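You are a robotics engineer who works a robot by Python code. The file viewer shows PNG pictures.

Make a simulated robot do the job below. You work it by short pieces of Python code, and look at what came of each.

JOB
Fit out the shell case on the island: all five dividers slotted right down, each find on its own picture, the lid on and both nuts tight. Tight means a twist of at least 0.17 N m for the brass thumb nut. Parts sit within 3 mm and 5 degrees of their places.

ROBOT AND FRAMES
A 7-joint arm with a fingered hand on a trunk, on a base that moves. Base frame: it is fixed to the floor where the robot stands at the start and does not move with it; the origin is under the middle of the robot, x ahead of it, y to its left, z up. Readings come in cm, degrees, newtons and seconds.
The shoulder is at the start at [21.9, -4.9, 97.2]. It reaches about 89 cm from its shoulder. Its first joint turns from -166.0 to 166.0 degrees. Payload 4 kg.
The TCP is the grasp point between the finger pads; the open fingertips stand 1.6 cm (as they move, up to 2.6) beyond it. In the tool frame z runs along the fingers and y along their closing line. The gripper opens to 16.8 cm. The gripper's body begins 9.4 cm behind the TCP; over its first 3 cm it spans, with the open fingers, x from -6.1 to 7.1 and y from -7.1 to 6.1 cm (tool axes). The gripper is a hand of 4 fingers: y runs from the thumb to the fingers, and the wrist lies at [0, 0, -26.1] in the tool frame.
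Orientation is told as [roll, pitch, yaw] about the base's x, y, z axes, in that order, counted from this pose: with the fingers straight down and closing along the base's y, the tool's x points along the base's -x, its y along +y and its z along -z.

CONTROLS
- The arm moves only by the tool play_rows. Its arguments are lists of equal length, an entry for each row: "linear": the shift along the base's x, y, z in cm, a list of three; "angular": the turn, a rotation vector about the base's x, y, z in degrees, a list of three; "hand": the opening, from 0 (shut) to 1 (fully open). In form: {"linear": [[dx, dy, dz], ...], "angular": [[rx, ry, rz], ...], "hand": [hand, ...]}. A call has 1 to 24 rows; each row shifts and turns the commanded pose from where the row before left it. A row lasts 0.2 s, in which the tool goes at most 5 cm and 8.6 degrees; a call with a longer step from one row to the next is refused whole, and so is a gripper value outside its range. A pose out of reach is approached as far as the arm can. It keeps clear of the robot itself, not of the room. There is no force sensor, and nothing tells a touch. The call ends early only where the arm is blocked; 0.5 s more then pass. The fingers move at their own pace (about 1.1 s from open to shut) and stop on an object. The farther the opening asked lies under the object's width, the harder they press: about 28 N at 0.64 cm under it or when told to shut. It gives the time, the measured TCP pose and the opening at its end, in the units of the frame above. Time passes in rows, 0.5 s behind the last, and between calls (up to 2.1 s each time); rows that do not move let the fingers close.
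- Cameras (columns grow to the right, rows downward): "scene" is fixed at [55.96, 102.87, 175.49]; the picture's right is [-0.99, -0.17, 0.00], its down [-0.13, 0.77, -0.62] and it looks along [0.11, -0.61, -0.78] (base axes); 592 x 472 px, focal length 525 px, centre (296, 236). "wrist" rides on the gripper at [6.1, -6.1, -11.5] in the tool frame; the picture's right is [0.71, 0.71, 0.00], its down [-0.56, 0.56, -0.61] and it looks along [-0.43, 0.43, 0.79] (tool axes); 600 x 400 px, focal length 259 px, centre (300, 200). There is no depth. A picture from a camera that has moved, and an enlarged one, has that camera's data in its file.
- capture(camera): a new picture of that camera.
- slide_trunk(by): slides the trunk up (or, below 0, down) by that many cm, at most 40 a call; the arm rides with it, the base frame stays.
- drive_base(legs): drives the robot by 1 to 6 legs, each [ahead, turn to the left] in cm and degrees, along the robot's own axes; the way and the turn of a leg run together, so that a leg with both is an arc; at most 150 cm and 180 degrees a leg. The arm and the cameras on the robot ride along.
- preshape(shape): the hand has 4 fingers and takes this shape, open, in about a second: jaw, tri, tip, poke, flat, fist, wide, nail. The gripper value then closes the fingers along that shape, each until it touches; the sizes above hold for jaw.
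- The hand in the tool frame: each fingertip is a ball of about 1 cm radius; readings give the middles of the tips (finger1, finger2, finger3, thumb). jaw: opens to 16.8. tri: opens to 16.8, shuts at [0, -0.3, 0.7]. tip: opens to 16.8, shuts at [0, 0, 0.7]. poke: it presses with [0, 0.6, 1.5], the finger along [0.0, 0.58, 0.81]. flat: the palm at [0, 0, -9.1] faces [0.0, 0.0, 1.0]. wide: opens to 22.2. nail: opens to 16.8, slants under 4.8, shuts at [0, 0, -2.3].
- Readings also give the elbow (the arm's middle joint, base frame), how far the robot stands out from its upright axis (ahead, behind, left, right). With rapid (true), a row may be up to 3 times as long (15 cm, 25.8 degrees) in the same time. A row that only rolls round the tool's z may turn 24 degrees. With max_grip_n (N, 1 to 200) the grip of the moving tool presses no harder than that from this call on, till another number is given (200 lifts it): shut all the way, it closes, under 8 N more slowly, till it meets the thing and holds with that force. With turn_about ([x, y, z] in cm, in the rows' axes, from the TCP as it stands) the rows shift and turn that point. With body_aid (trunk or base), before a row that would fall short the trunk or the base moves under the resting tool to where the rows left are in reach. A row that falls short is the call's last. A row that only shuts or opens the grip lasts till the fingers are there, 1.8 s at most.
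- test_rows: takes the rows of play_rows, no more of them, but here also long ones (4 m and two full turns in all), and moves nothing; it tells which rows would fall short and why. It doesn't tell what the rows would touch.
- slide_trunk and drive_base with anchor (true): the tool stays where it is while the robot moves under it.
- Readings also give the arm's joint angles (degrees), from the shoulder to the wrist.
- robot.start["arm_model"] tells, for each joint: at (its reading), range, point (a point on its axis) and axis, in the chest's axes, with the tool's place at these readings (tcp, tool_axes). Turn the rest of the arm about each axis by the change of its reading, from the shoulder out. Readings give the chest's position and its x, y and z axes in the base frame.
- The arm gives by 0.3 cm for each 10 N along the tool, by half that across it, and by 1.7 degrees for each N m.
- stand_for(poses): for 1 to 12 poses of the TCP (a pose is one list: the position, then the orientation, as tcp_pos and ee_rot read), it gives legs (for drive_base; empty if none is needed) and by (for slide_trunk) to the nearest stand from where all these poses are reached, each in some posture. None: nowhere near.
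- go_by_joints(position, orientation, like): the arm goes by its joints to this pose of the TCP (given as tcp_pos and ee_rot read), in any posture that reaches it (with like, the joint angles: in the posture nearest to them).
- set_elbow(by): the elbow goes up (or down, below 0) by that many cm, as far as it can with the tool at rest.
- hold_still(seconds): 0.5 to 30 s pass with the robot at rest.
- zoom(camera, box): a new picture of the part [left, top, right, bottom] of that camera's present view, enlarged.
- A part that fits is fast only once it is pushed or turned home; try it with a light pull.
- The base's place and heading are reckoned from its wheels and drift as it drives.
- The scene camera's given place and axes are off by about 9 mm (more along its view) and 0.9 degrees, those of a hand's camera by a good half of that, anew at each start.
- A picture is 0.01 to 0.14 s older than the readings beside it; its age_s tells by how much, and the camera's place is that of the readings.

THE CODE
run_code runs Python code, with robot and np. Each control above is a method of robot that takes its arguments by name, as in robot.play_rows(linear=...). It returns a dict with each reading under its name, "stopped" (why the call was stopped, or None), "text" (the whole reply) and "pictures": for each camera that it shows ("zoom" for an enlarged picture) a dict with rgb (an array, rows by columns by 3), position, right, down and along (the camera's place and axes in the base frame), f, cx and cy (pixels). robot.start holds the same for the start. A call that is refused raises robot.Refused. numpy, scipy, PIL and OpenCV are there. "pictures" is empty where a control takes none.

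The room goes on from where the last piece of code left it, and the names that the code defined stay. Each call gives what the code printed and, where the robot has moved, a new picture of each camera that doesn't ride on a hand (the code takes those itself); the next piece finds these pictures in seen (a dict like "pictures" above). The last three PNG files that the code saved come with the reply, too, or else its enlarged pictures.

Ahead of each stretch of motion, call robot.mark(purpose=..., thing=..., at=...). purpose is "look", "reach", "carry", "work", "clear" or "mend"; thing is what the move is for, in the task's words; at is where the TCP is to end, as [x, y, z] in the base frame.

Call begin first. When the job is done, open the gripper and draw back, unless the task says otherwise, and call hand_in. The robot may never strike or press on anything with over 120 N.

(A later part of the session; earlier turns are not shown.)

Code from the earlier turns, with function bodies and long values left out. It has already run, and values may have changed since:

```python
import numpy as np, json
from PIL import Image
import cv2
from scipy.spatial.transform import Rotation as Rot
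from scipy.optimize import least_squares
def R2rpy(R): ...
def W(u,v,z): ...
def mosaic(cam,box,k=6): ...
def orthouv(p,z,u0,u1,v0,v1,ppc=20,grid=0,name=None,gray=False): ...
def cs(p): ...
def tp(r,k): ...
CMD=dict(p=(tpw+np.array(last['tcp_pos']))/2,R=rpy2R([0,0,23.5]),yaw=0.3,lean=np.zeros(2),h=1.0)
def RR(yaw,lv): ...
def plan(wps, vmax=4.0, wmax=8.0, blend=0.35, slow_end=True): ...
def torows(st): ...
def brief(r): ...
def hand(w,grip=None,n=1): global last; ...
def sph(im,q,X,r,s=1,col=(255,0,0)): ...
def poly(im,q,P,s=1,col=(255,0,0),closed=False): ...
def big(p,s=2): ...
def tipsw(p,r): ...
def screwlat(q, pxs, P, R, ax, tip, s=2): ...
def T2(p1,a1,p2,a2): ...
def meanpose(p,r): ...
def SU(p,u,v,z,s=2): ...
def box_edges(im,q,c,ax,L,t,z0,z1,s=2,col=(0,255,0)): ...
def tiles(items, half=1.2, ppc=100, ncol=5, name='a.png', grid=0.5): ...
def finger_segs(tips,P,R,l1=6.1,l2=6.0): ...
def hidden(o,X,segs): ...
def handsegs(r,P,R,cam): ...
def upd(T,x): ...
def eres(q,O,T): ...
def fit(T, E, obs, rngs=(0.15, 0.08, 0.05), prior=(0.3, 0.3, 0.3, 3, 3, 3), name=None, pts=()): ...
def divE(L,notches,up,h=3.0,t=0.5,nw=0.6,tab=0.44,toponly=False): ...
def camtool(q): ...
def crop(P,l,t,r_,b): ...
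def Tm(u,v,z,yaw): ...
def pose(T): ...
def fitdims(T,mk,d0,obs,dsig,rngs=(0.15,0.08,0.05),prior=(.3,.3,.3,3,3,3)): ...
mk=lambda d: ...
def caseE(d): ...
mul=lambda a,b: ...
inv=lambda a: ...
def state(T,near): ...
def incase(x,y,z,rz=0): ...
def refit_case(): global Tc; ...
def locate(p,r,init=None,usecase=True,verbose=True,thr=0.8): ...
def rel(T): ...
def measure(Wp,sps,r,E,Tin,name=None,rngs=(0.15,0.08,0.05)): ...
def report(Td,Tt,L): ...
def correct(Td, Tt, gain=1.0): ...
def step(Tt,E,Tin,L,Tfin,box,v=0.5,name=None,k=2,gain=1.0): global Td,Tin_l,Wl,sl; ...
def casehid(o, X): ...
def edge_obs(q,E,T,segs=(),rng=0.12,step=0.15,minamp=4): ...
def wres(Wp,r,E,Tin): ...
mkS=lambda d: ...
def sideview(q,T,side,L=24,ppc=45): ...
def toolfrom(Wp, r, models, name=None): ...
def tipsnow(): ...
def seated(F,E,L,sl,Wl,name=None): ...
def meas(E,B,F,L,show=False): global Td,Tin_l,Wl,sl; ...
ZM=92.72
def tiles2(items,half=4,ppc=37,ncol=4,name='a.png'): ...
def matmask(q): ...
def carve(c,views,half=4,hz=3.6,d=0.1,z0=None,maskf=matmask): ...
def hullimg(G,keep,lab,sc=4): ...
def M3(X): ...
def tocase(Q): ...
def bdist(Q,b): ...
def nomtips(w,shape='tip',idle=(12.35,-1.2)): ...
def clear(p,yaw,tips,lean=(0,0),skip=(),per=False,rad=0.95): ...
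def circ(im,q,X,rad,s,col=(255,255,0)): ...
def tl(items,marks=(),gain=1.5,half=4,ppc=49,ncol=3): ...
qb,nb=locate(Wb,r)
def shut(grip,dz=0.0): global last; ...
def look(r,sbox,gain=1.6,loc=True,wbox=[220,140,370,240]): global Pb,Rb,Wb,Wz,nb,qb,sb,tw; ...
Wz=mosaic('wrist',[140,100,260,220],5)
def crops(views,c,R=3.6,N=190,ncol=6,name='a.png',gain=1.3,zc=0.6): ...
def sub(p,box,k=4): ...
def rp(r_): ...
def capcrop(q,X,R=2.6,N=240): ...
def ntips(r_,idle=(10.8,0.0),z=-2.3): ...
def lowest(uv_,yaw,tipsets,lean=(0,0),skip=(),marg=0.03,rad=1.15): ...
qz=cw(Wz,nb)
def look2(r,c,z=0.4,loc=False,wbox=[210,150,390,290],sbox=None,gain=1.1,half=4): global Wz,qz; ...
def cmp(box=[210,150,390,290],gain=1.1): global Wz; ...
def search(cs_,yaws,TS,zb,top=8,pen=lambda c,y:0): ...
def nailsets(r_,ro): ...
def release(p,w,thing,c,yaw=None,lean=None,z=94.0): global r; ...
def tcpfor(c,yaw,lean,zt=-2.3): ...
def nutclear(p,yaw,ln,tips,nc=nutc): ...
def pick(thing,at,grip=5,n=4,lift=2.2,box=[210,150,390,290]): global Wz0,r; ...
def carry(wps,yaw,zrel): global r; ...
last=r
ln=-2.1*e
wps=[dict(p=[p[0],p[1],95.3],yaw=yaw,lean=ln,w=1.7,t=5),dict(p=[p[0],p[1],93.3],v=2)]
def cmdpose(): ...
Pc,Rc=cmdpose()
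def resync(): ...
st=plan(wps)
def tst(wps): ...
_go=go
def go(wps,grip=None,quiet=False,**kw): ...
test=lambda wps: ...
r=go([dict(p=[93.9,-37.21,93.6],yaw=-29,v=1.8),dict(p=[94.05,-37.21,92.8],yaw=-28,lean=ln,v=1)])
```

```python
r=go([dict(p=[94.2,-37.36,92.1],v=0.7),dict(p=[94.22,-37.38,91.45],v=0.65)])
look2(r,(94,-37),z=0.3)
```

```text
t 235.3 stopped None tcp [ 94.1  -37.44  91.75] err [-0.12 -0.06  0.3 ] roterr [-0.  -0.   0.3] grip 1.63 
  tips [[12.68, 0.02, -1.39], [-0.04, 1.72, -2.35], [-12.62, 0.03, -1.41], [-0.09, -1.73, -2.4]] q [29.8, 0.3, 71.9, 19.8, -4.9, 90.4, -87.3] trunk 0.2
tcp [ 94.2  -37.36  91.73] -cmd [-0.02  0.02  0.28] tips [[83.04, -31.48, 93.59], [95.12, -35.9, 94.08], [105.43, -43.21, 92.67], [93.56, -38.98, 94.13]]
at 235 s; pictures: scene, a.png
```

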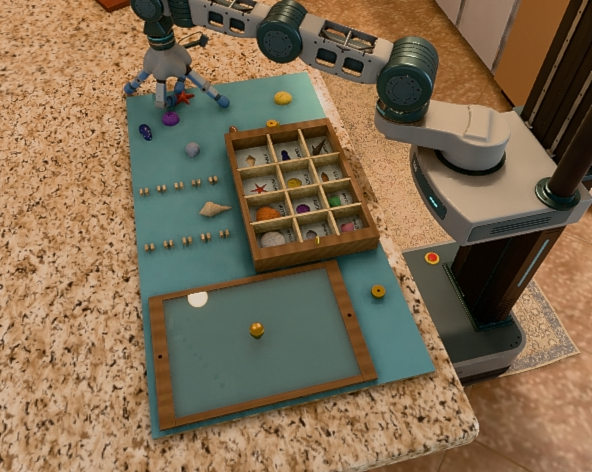

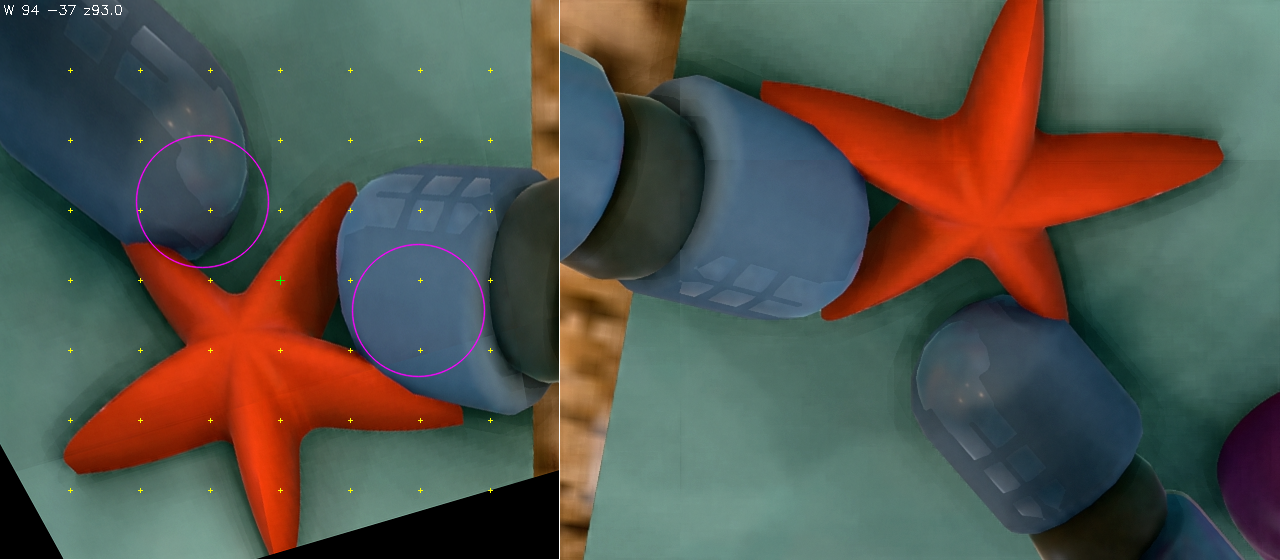

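```python
r=hand(0,grip=5,n=4)
look2(r,(94,-37),z=0.3); Wz0=Wz
```

```text
t 237.0 stopped None tcp [ 94.15 -37.51  91.84] err [-0.07 -0.13  0.39] roterr [ 0.04 -0.36  0.29] grip 0.08 
  tips [[12.55, 0.0, -1.38], [-0.03, 1.13, -2.31], [-12.44, 0.02, -1.12], [-0.04, -1.0, -2.33]] q [29.9, 0.3, 71.9, 19.7, -5.0, 90.2, -87.1] trunk 0.2
tcp [ 94.23 -37.34  91.9 ] -cmd [0.01 0.04 0.45] tips [[83.16, -31.53, 93.67], [94.85, -36.38, 94.21], [105.29, -43.1, 92.64], [93.87, -38.27, 94.23]]
at 237 s; pictures: scene, a.png
```

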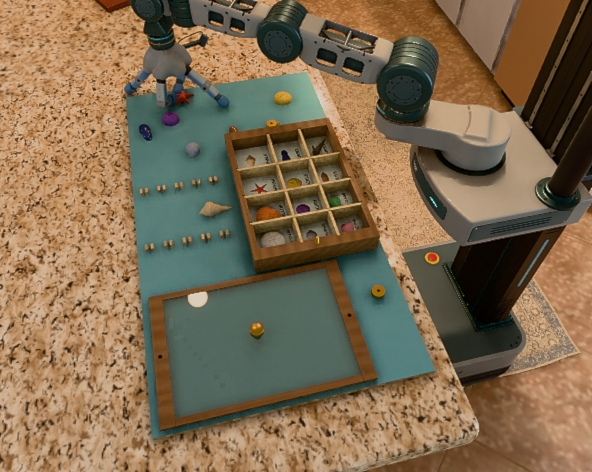

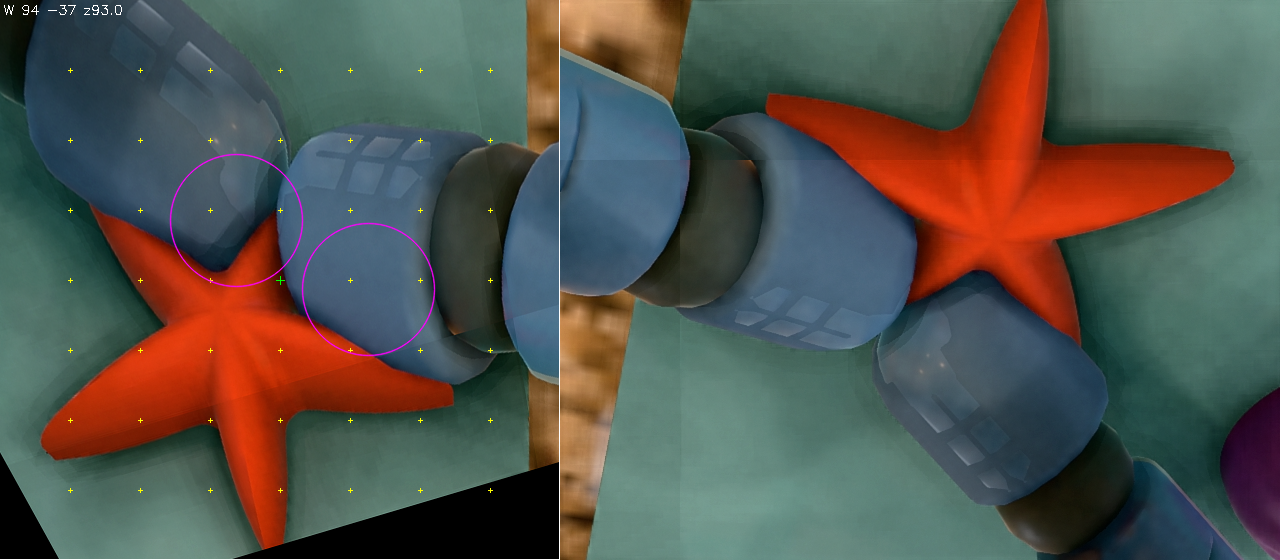

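```python
robot.mark(purpose='carry',thing='starfish',at=W(81.5,-3.3,95.5).tolist())
r=go([dict(d=[0,0,0.8],v=0.8),dict(d=[-0.9,0.5,1.5],lean=[-1.0,0.5],v=0.9)])
cmp()
```

```text
t 238.5 stopped None tcp [ 93.26 -37.02  93.71] err [-0.06 -0.14 -0.04] roterr [0.06 0.06 0.4 ] grip 0.0 
  tips [[10.8, 0.01, -0.11], [-0.04, 0.84, -2.49], [-10.73, 0.01, 0.01], [0.01, -0.8, -2.53]] q [27.0, 3.4, 60.1, 38.1, 0.8, 83.1, -93.1] trunk 0.2
at 238 s; pictures: scene, a.png
```

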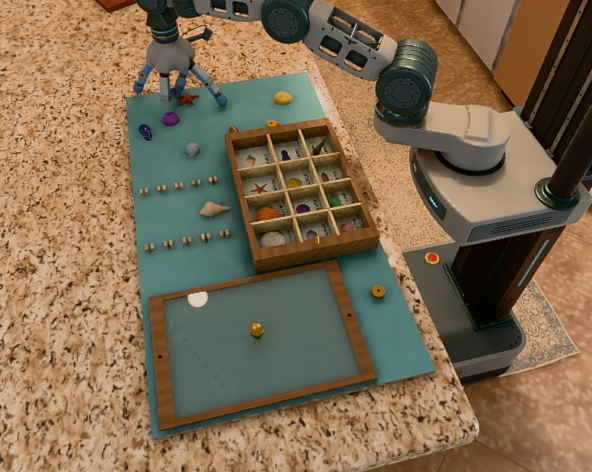

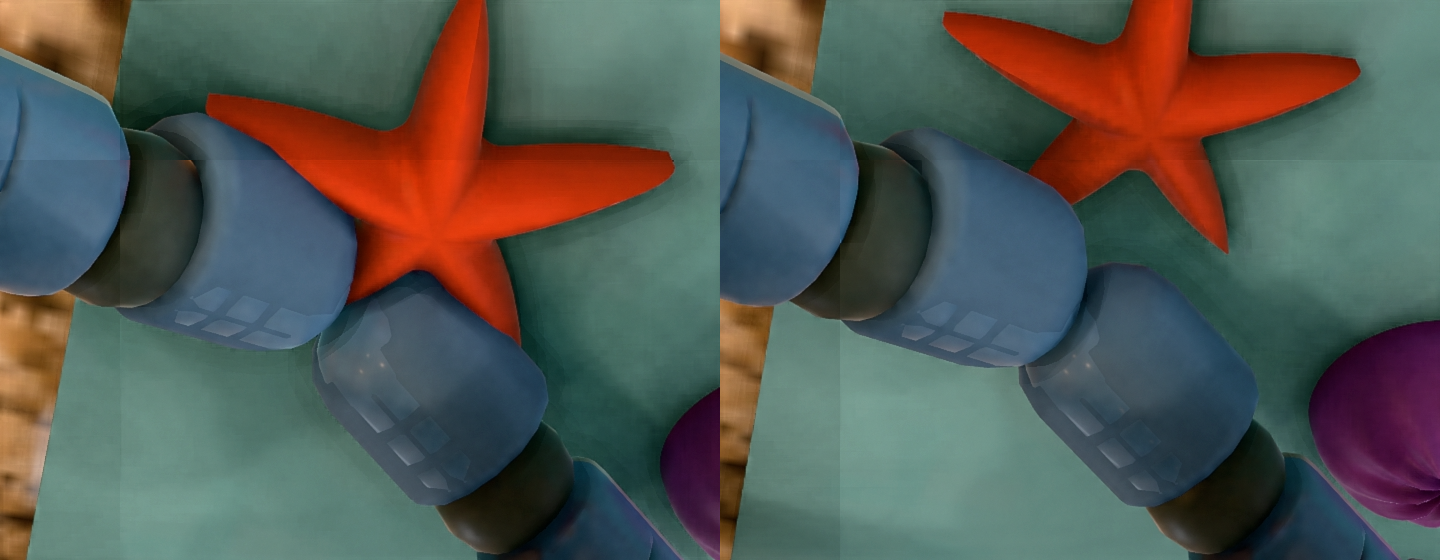

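```python
look2(r,(92,-37),z=0.25,wbox=[220,90,420,270],half=5); Image.open('a.png').save('b.png')
SF=mosaic('scene',[130,70,230,170],6); qF=cs(SF)
tl([('S',qF,ZM+0.0,91,-37),('W',qz,ZM+0.0,91,-37)],gain=1.1,ncol=2,half=5,ppc=55)
```

```text
tcp [ 93.25 -36.98  93.77] -cmd [-0.07 -0.1   0.02] tips [[83.7, -31.95, 94.13], [93.73, -36.28, 96.26], [102.75, -41.96, 93.52], [92.92, -37.71, 96.3]]
at 238 s; pictures: b.png, a.png
```

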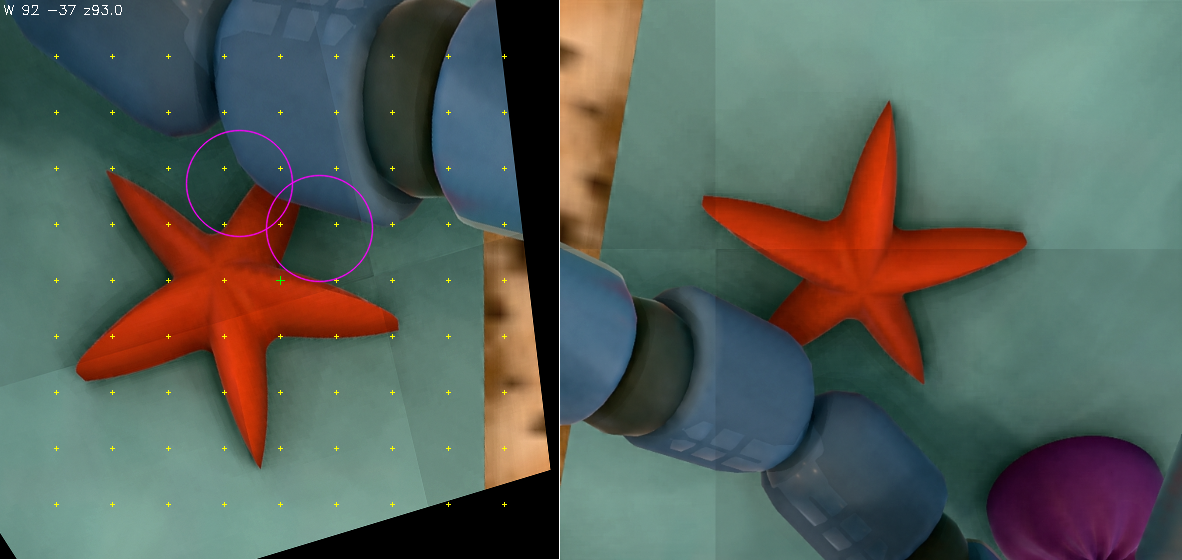

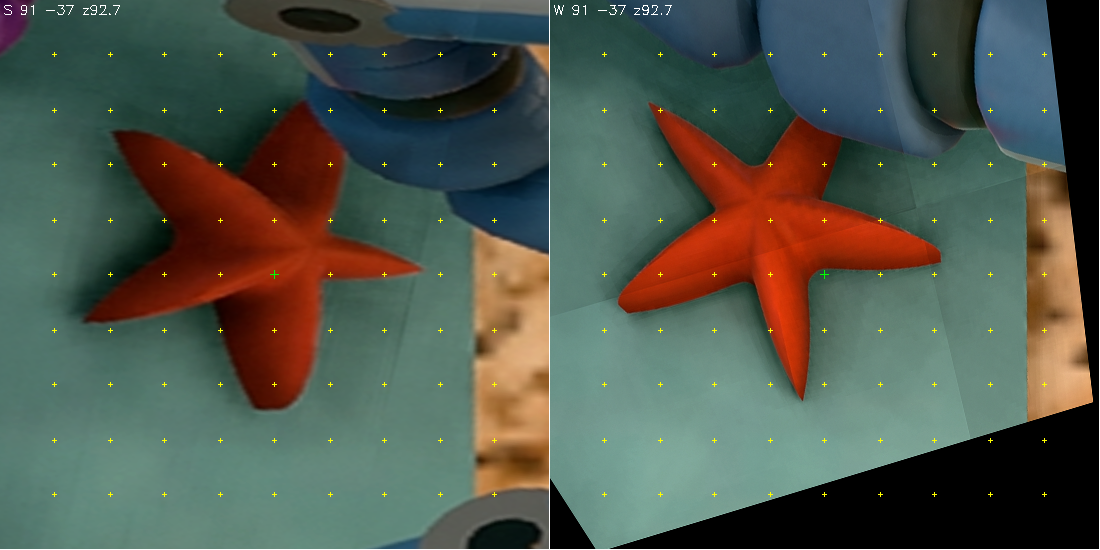

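```python
S=mosaic('scene',[100,60,460,360],3)
Image.fromarray(S['rgb']).save('a.png')
w_=robot.capture(camera='wrist')['pictures']['wrist']
Image.fromarray(cv2.resize(np.asarray(w_['rgb']).astype(np.uint8),(1200,800))).save('b.png')
s_=robot.capture(camera='scene')['pictures']['scene']
Image.fromarray(np.asarray(s_['rgb']).astype(np.uint8)).save('c.png')
```

```text
at 238 s; pictures: a.png, b.png, c.png
```

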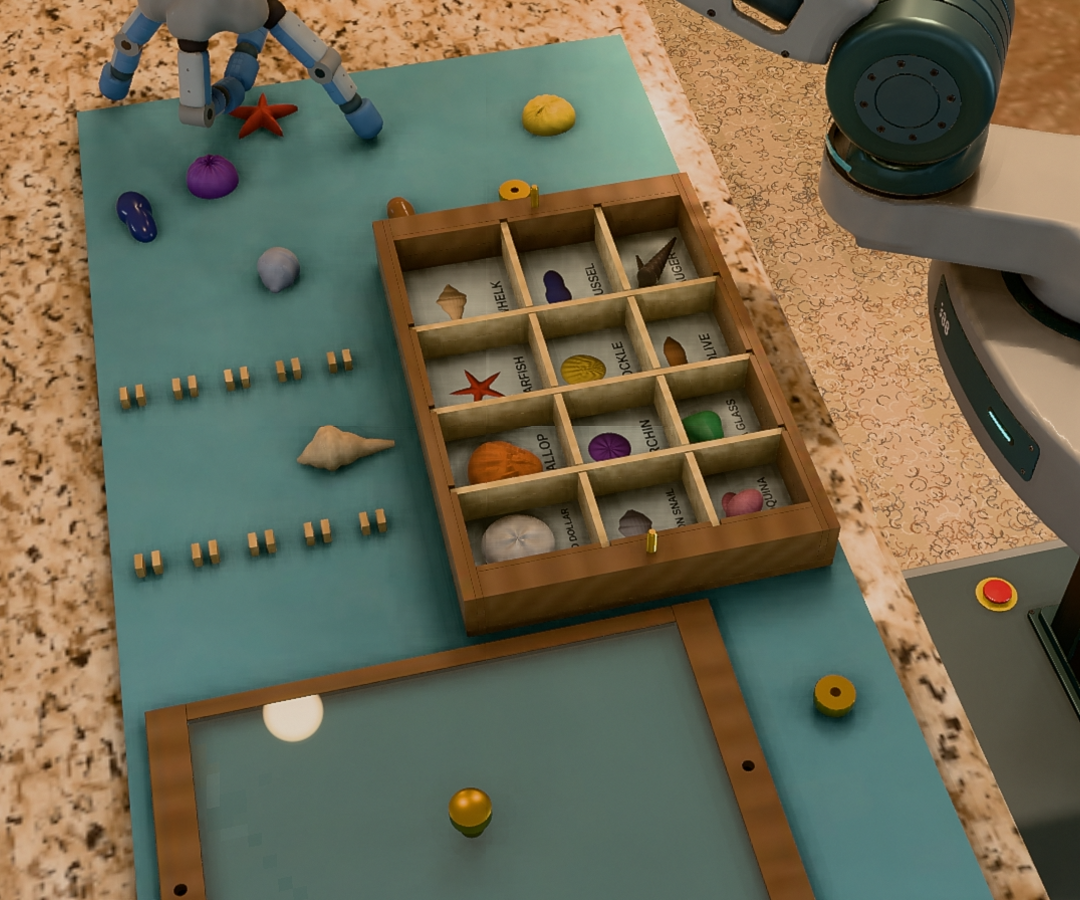

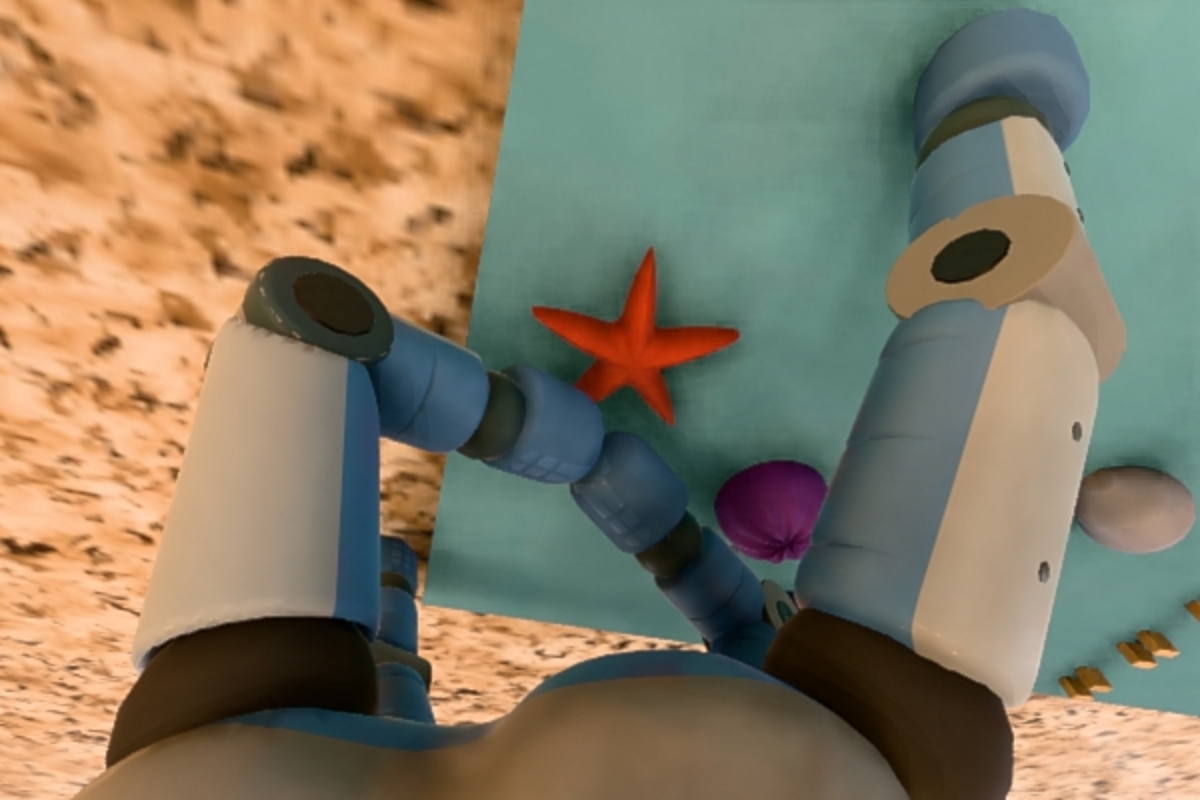

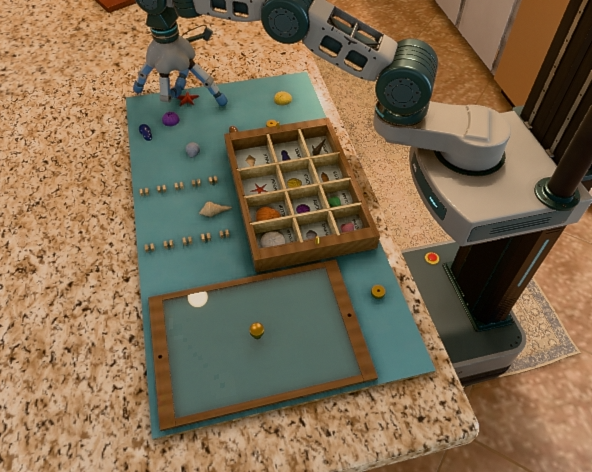

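```python
r=last
look(r,None,loc=False,wbox=None)
im1=orthouv(qb,ZM+0.15,86,98,-44,-32,ppc=50,grid=1)
Sz=mosaic('scene',[150,75,230,125],6); qs=cs(Sz)
im2=orthouv(qs,ZM+0.15,86,98,-44,-32,ppc=50,grid=1)
Image.fromarray(np.hstack([im1,im2])).save('a.png')
TS=[nomtips(0.6,'tip',(11,-0.3)),nomtips(1.6,'tip')]
for yaw in (-144,-135,-72,-60,-45,-36,0,36,45,-120,-90):
    d=np.array([np.cos(np.radians(yaw)),np.sin(np.radians(yaw))])
    best=[]
    for c in [(80.3,-2.1),(79.8,-2.1),(80.3,-1.8),(80.3,-2.4)]:
        p=np.array(c)+2.25*d
        z=lowest(p,yaw,TS); best.append((round(z,2),c,clear([*p,z],yaw,TS[0],per=True,rad=1.15)))
    print(yaw,min(best))
```

```text
tcp [ 93.25 -36.98  93.77] -cmd [-0.07 -0.1   0.02] tips [[83.7, -31.95, 94.13], [93.73, -36.28, 96.26], [102.75, -41.96, 93.52], [92.92, -37.71, 96.3]]
-144 (np.float64(97.38), (80.3, -1.8), [('wall+u', 1.49), ('S-6', 0.39), ('L-5', 0.34), ('L3', 0.71)])
-135 (np.float64(97.5), (80.3, -1.8), [('wall+u', 0.76), ('S-6', 0.34), ('L-5', 1.4), ('L3', 0.8)])
-72 (np.float64(97.78), (79.8, -2.1), [('L3', 0.95), ('wall+u', 0.83), ('wall+u', 0.23), ('S-6', 0.17)])
-60 (np.float64(97.94), (79.8, -2.1), [('L3', 0.67), ('wall+u', 0.66), ('wall+u', 0.94), ('S-6', 0.22)])
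-45 (np.float64(97.97), (79.8, -2.1), [('L3', 1.37), ('wall+u', 0.47), ('wall+u', 3.3), ('S-6', 0.31)])
-36 (np.float64(97.88), (79.8, -2.1), [('S2', 0.87), ('wall+u', 0.36), ('pegs-', 3.65), ('S-6', 0.37)])
0 (np.float64(96.47), (79.8, -2.1), [('L-5', 1.19), ('S2', 0.51), ('whelk', 0.88), ('S-6', 0.45)])
36 (np.float64(97.78), (79.8, -2.1), [('S-6', 0.78), ('S2', 0.38), ('whelk', 3.02), ('wall+u', 0.32)])
45 (np.float64(97.91), (79.8, -2.1), [('L3', 1.37), ('S2', 0.32), ('wall+u', 3.37), ('wall+u', 0.43)])
-120 (np.float64(97.59), (80.3, -1.8), [('wall+u', 0.04), ('S-6', 0.3), ('wall-v', 0.9), ('L3', 1.03)])
-90 (np.float64(97.59), (79.8, -2.1), [('S9', 1.29), ('S-6', 0.32), ('wall-v', 0.04), ('S-6', 0.33)])
at 238 s; pictures: a.png
```

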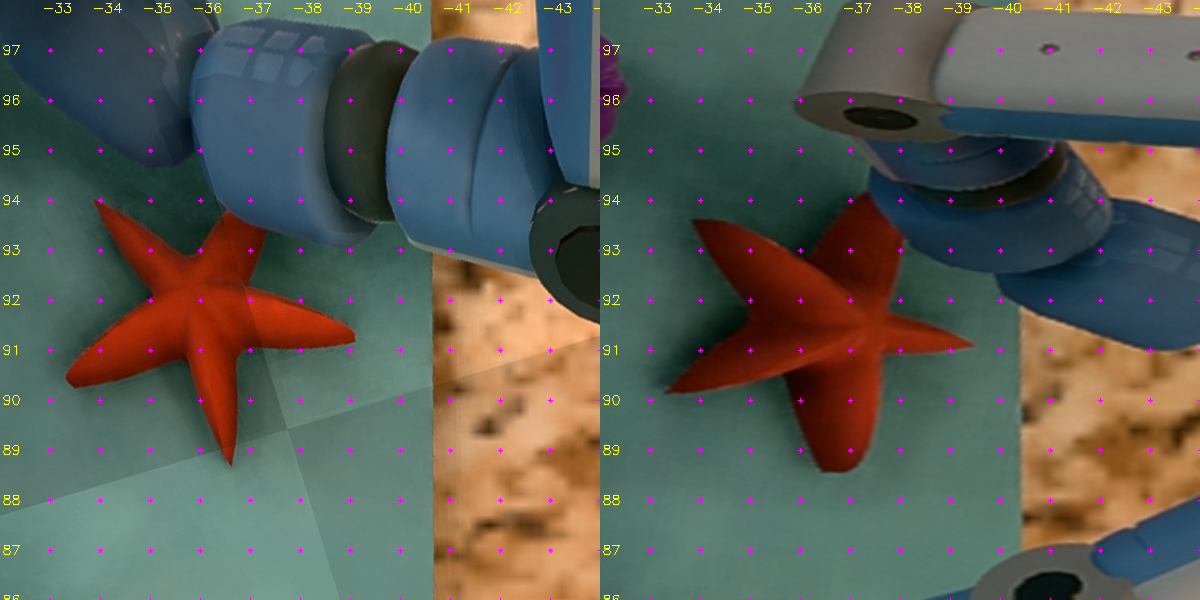

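```python
robot.mark(purpose='mend',thing='starfish',at=W(91.67,-35.5,95.9).tolist())
r=go([dict(p=[92.9,-36.6,96.0],yaw=-32,lean=(0,0),v=2.0),dict(p=[91.67,-35.3,97.2],yaw=-100)])
r=robot.preshape(shape='tip'); CMD['h']=1.0; last=r; brief(r)
r=go([dict(p=[91.67,-35.5,96.6],w=5,t=3),dict(p=[91.67,-35.5,95.7],w=2.9,v=1.0)],grip=20)
look2(r,(91.6,-36.5),z=0.3,half=5)
```

```text
t 241.2 stopped None tcp [ 91.63 -35.28  97.12] err [-0.04  0.02 -0.08] roterr [0.  0.  0.2] grip 0.0 
  tips [[10.23, 0.03, 0.25], [-0.04, 0.84, -2.49], [-10.22, 0.07, 0.29], [0.01, -0.8, -2.53]] q [17.3, 15.7, 48.9, 51.3, -0.3, 79.8, -22.5] trunk 0.2
t 242.1 stopped None tcp [ 91.65 -35.34  97.1 ] err [-0.02 -0.04 -0.1 ] roterr [ 0.1  -0.02  0.2 ] grip 16.66 
  tips [[12.19, 0.01, -1.06], [-0.05, 9.16, 0.81], [-12.36, 0.05, -1.25], [-0.06, -8.92, 0.83]] q [17.5, 15.5, 49.1, 51.0, -0.3, 79.9, -22.6] trunk 0.2
t 244.2 stopped None tcp [ 91.61 -35.52  95.8 ] err [-0.06 -0.02  0.1 ] roterr [ 0.1  -0.02  0.2 ] grip 5.74 
  tips [[12.41, 0.06, -1.27], [0.01, 4.05, 0.73], [-12.45, -0.03, -1.2], [0.0, -3.57, 0.63]] q [17.3, 16.0, 50.0, 52.5, -0.3, 77.6, -22.8] trunk 0.2
tcp [ 91.52 -35.46  95.71] -cmd [-0.15  0.04  0.01] tips [[93.68, -23.25, 97.01], [95.51, -36.14, 94.97], [89.39, -47.73, 96.88], [88.0, -34.86, 95.08]]
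at 245 s; pictures: scene, a.png
```

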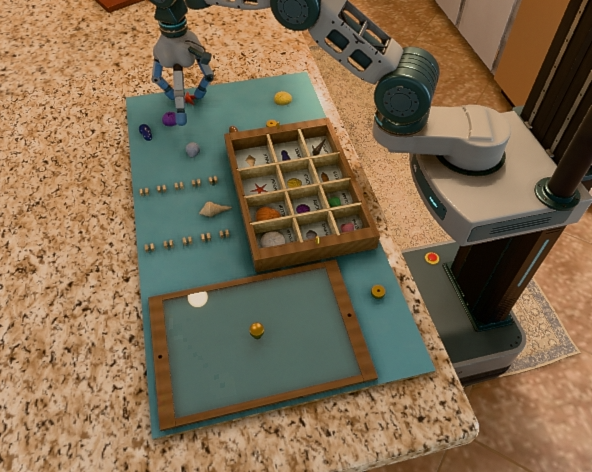

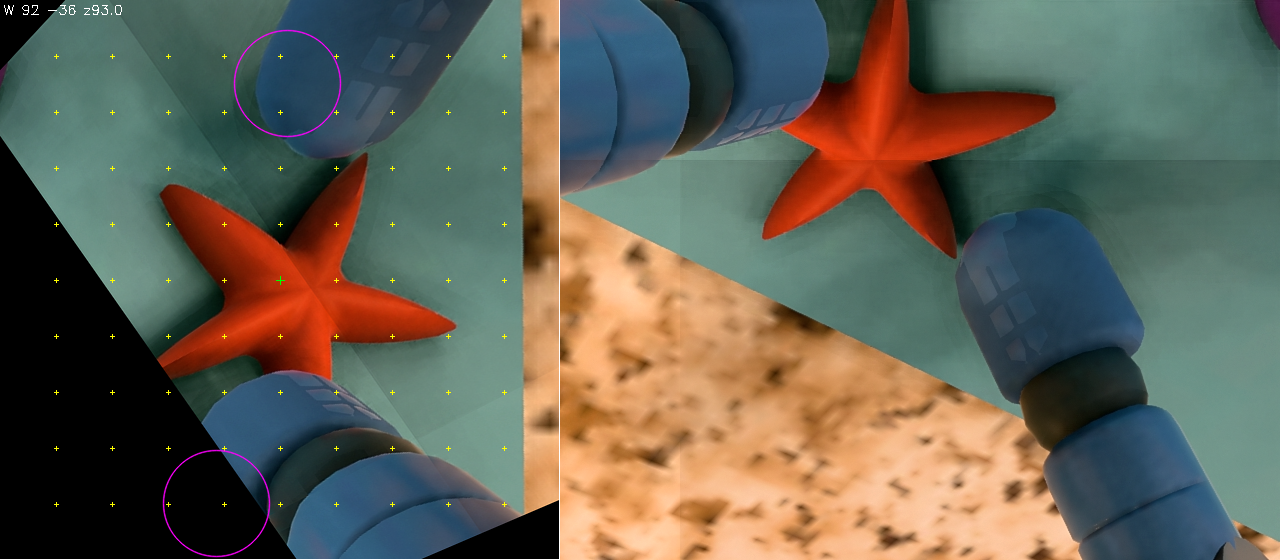

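```python
robot.mark(purpose='mend',thing='starfish',at=W(91.72,-35.5,94.72).tolist())
r=go([dict(p=[91.72,-35.5,94.72],w=2.5,v=0.6)],grip=10)
look2(r,(91.6,-36.5),z=0.3,half=5)
```

```text
t 245.5 stopped None tcp [ 91.59 -35.5   94.74] err [-0.13 -0.    0.02] roterr [ 0.1  -0.02  0.2 ] grip 2.67 
  tips [[12.24, 0.02, -1.11], [0.01, 1.77, 0.48], [-12.21, -0.01, -1.07], [0.03, -1.93, 0.54]] q [17.0, 16.3, 50.4, 53.6, -0.2, 76.0, -23.0] trunk 0.2
tcp [ 91.5  -35.44  94.7 ] -cmd [-0.22  0.06 -0.02] tips [[93.62, -23.39, 95.84], [93.25, -35.74, 94.22], [89.41, -47.47, 95.75], [89.61, -35.08, 94.17]]
at 245 s; pictures: scene, a.png
```

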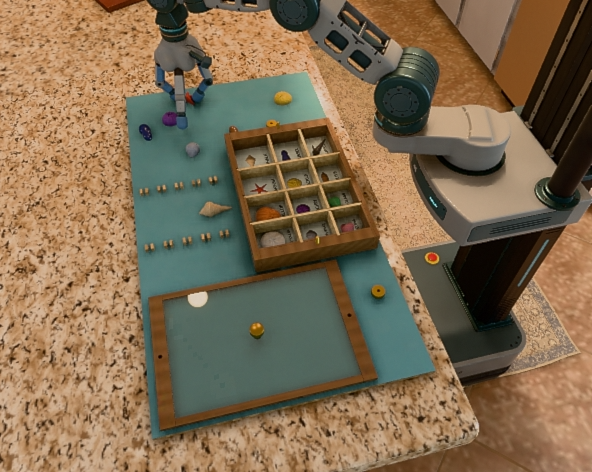

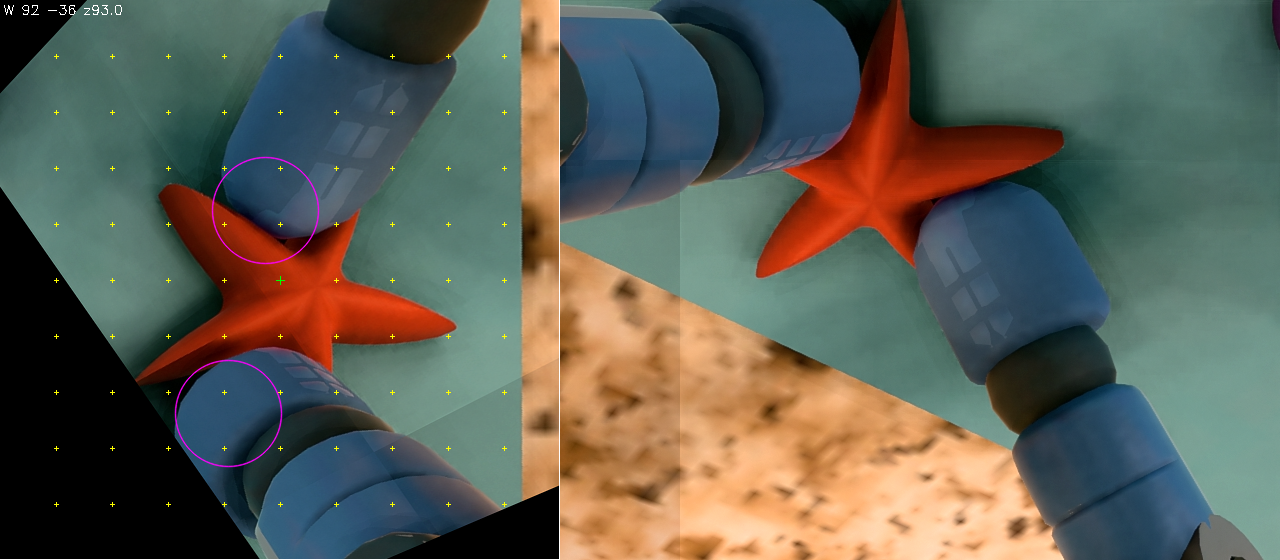

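```python
r=robot.capture(camera='wrist'); print(r['fingertips'],r['grip_width'],M3(r['tcp_pos']))
look2(r,(91.6,-36.5),z=0.3,half=5)
```

```text
Traceback (most recent call last):
  File "code174", line 1, in <module>
    r=robot.capture(camera='wrist'); print(r['fingertips'],r['grip_width'],M3(r['tcp_pos']))
                                           ~^^^^^^^^^^^^^^
KeyError: 'fingertips'
at 245 s; pictures: none, as the robot has not moved
```

```python
robot.mark(purpose='mend',thing='starfish',at=W(91.6,-38.9,94.66).tolist())
r=go([dict(p=[91.72,-35.7,94.66],t=1),dict(p=[91.6,-38.9,94.66],yaw=-90,v=0.6)])
look2(r,(91.6,-39.5),z=0.3,half=5)
```

```text
t 247.5 stopped None tcp [ 91.58 -39.06  94.58] err [-0.02 -0.16 -0.08] roterr [0.3 0.1 0.2] grip 2.67 
  tips [[12.31, 0.02, -1.34], [0.0, 2.13, 0.63], [-12.37, -0.03, -1.28], [-0.02, -2.2, 0.59]] q [23.0, 11.7, 56.4, 42.9, -0.5, 80.8, -34.1] trunk 0.2
tcp [ 91.51 -39.01  94.71] -cmd [-0.09 -0.11  0.05] tips [[91.49, -26.7, 96.07], [93.64, -39.0, 94.08], [91.53, -51.38, 95.97], [89.31, -39.03, 94.12]]
at 248 s; pictures: scene, a.png
```

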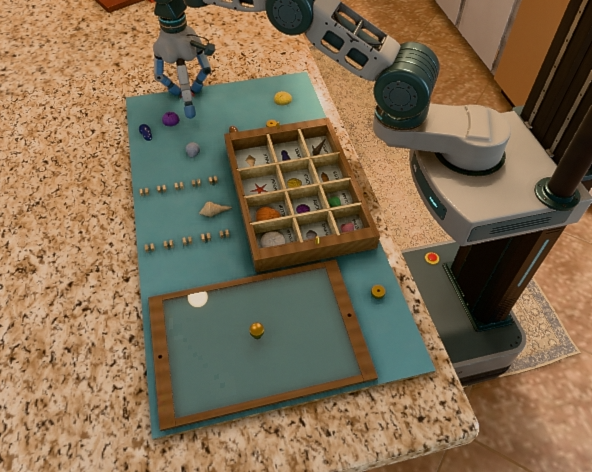

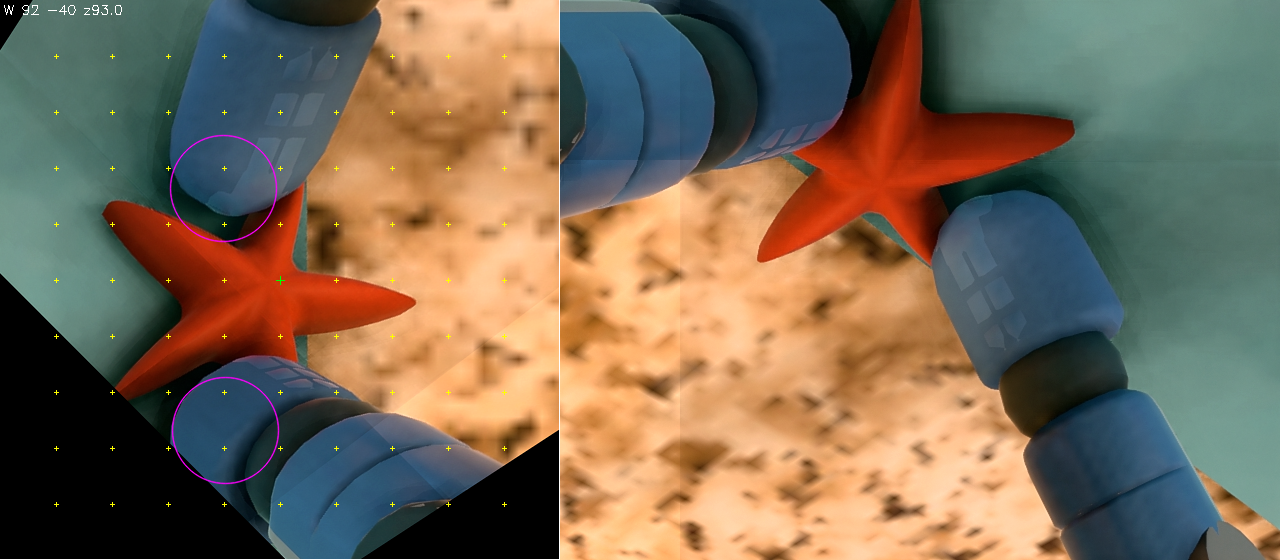

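```python
robot.mark(purpose='reach',thing='starfish',at=W(91.72,-41.6,94.5).tolist())
r=go([dict(p=[91.6,-39.12,94.66],t=1),dict(p=[91.6,-39.12,96.0],v=1.0),dict(p=[91.72,-41.6,96.0],w=1.7,v=1.3),dict(p=[91.72,-41.6,94.7],v=0.7)])
look2(r,(91.6,-41),z=0.3,half=4)
```

```text
t 249.7 stopped None tcp [ 91.81 -41.68  94.72] err [ 0.09 -0.08  0.02] roterr [0.3 0.  0.1] grip 1.7 
  tips [[12.5, -0.09, -1.33], [0.01, 1.77, 0.7], [-12.37, -0.03, -1.28], [-0.03, -1.74, 0.71]] q [31.5, 3.0, 63.9, 29.4, -1.8, 86.9, -32.5] trunk 0.2
tcp [ 91.6  -41.53  94.74] -cmd [-0.12  0.07  0.04] tips [[91.51, -29.03, 96.09], [93.37, -41.52, 94.03], [91.58, -53.9, 96.0], [89.86, -41.56, 94.04]]
at 250 s; pictures: scene, a.png
```

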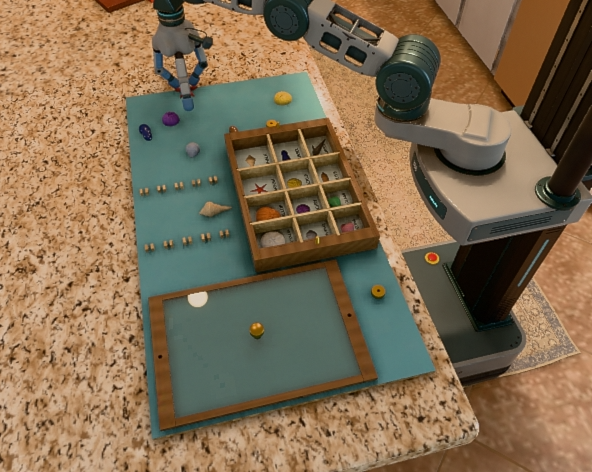

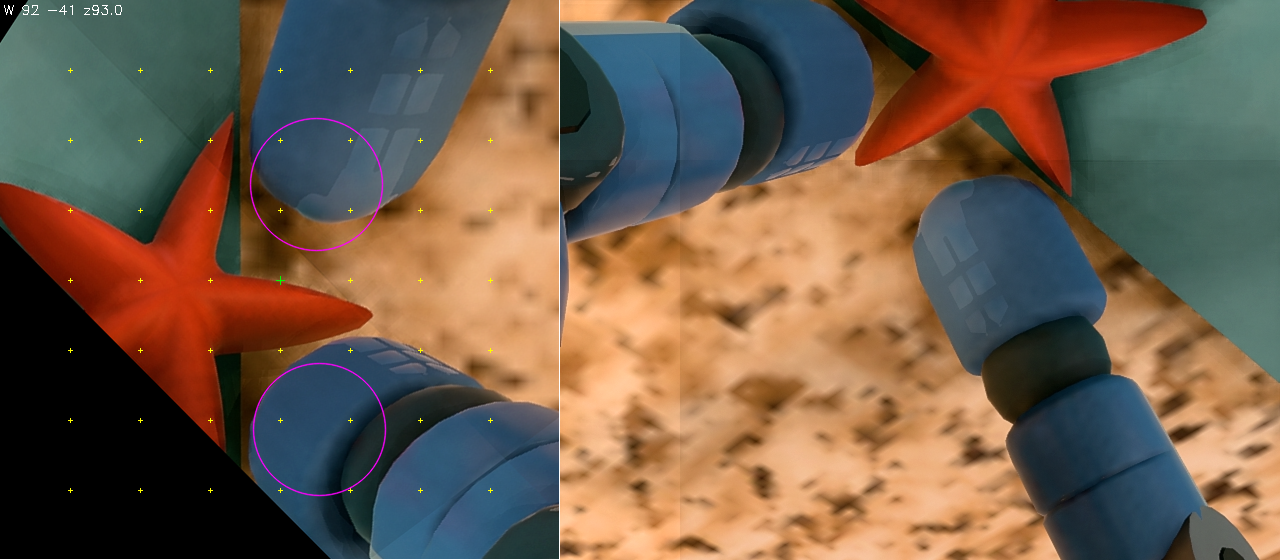

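```python
robot.mark(purpose='reach',thing='starfish',at=W(91.68,-41.6,93.85).tolist())
r=go([dict(p=[91.68,-41.6,93.85],v=0.5)])
r=hand(0,grip=6,n=4)
look2(r,(91.6,-41),z=0.3,half=4)
```

```text
t 250.5 stopped None tcp [ 91.64 -41.67  93.71] err [-0.04 -0.07 -0.14] roterr [0.3 0.  0.1] grip 1.7 
  tips [[12.5, -0.09, -1.33], [0.01, 1.77, 0.7], [-12.37, -0.03, -1.28], [-0.03, -1.74, 0.71]] q [31.2, 3.3, 63.4, 32.0, -0.9, 84.7, -33.4] trunk 0.2
t 252.2 stopped None tcp [ 91.65 -41.7   93.68] err [-0.03 -0.1  -0.17] roterr [0.2 0.  0.1] grip 0.12 
  tips [[10.95, -0.18, -0.07], [-0.05, 0.98, 0.64], [-10.99, 0.02, -0.22], [0.07, -0.9, 0.68]] q [31.3, 3.3, 63.5, 31.9, -0.9, 84.7, -33.4] trunk 0.2
tcp [ 91.55 -41.61  93.86] -cmd [-0.13 -0.01  0.01] tips [[91.34, -30.66, 93.97], [92.53, -41.66, 93.22], [91.6, -52.6, 94.04], [90.65, -41.54, 93.18]]
at 252 s; pictures: scene, a.png
```

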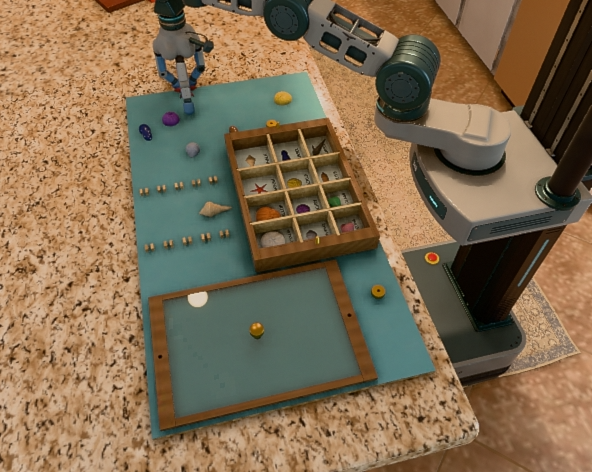

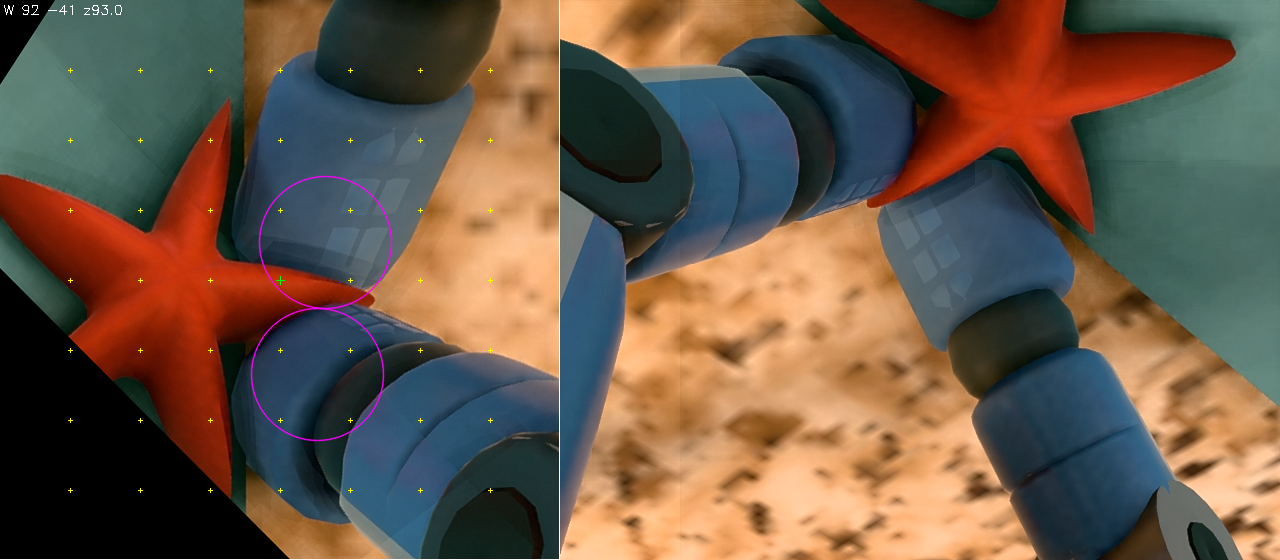

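```python
box=[210,110,400,280]
Wz0=mosaic('wrist',box,4)
robot.mark(purpose='carry',thing='starfish',at=W(82.05,-2.1,96.5).tolist())
r=go([dict(d=[0,0,1.6],v=0.6)])
cmp(box)
```

```text
t 253.5 stopped None tcp [ 91.65 -41.59  95.29] err [-0.03  0.01 -0.16] roterr [0.2 0.  0.1] grip 0.0 
  tips [[11.52, -0.03, -0.48], [-0.05, 0.98, 0.64], [-11.09, 0.03, -0.22], [0.07, -0.9, 0.68]] q [31.8, 2.8, 64.0, 27.9, -2.0, 88.2, -32.4] trunk 0.2
at 253 s; pictures: scene, a.png
```

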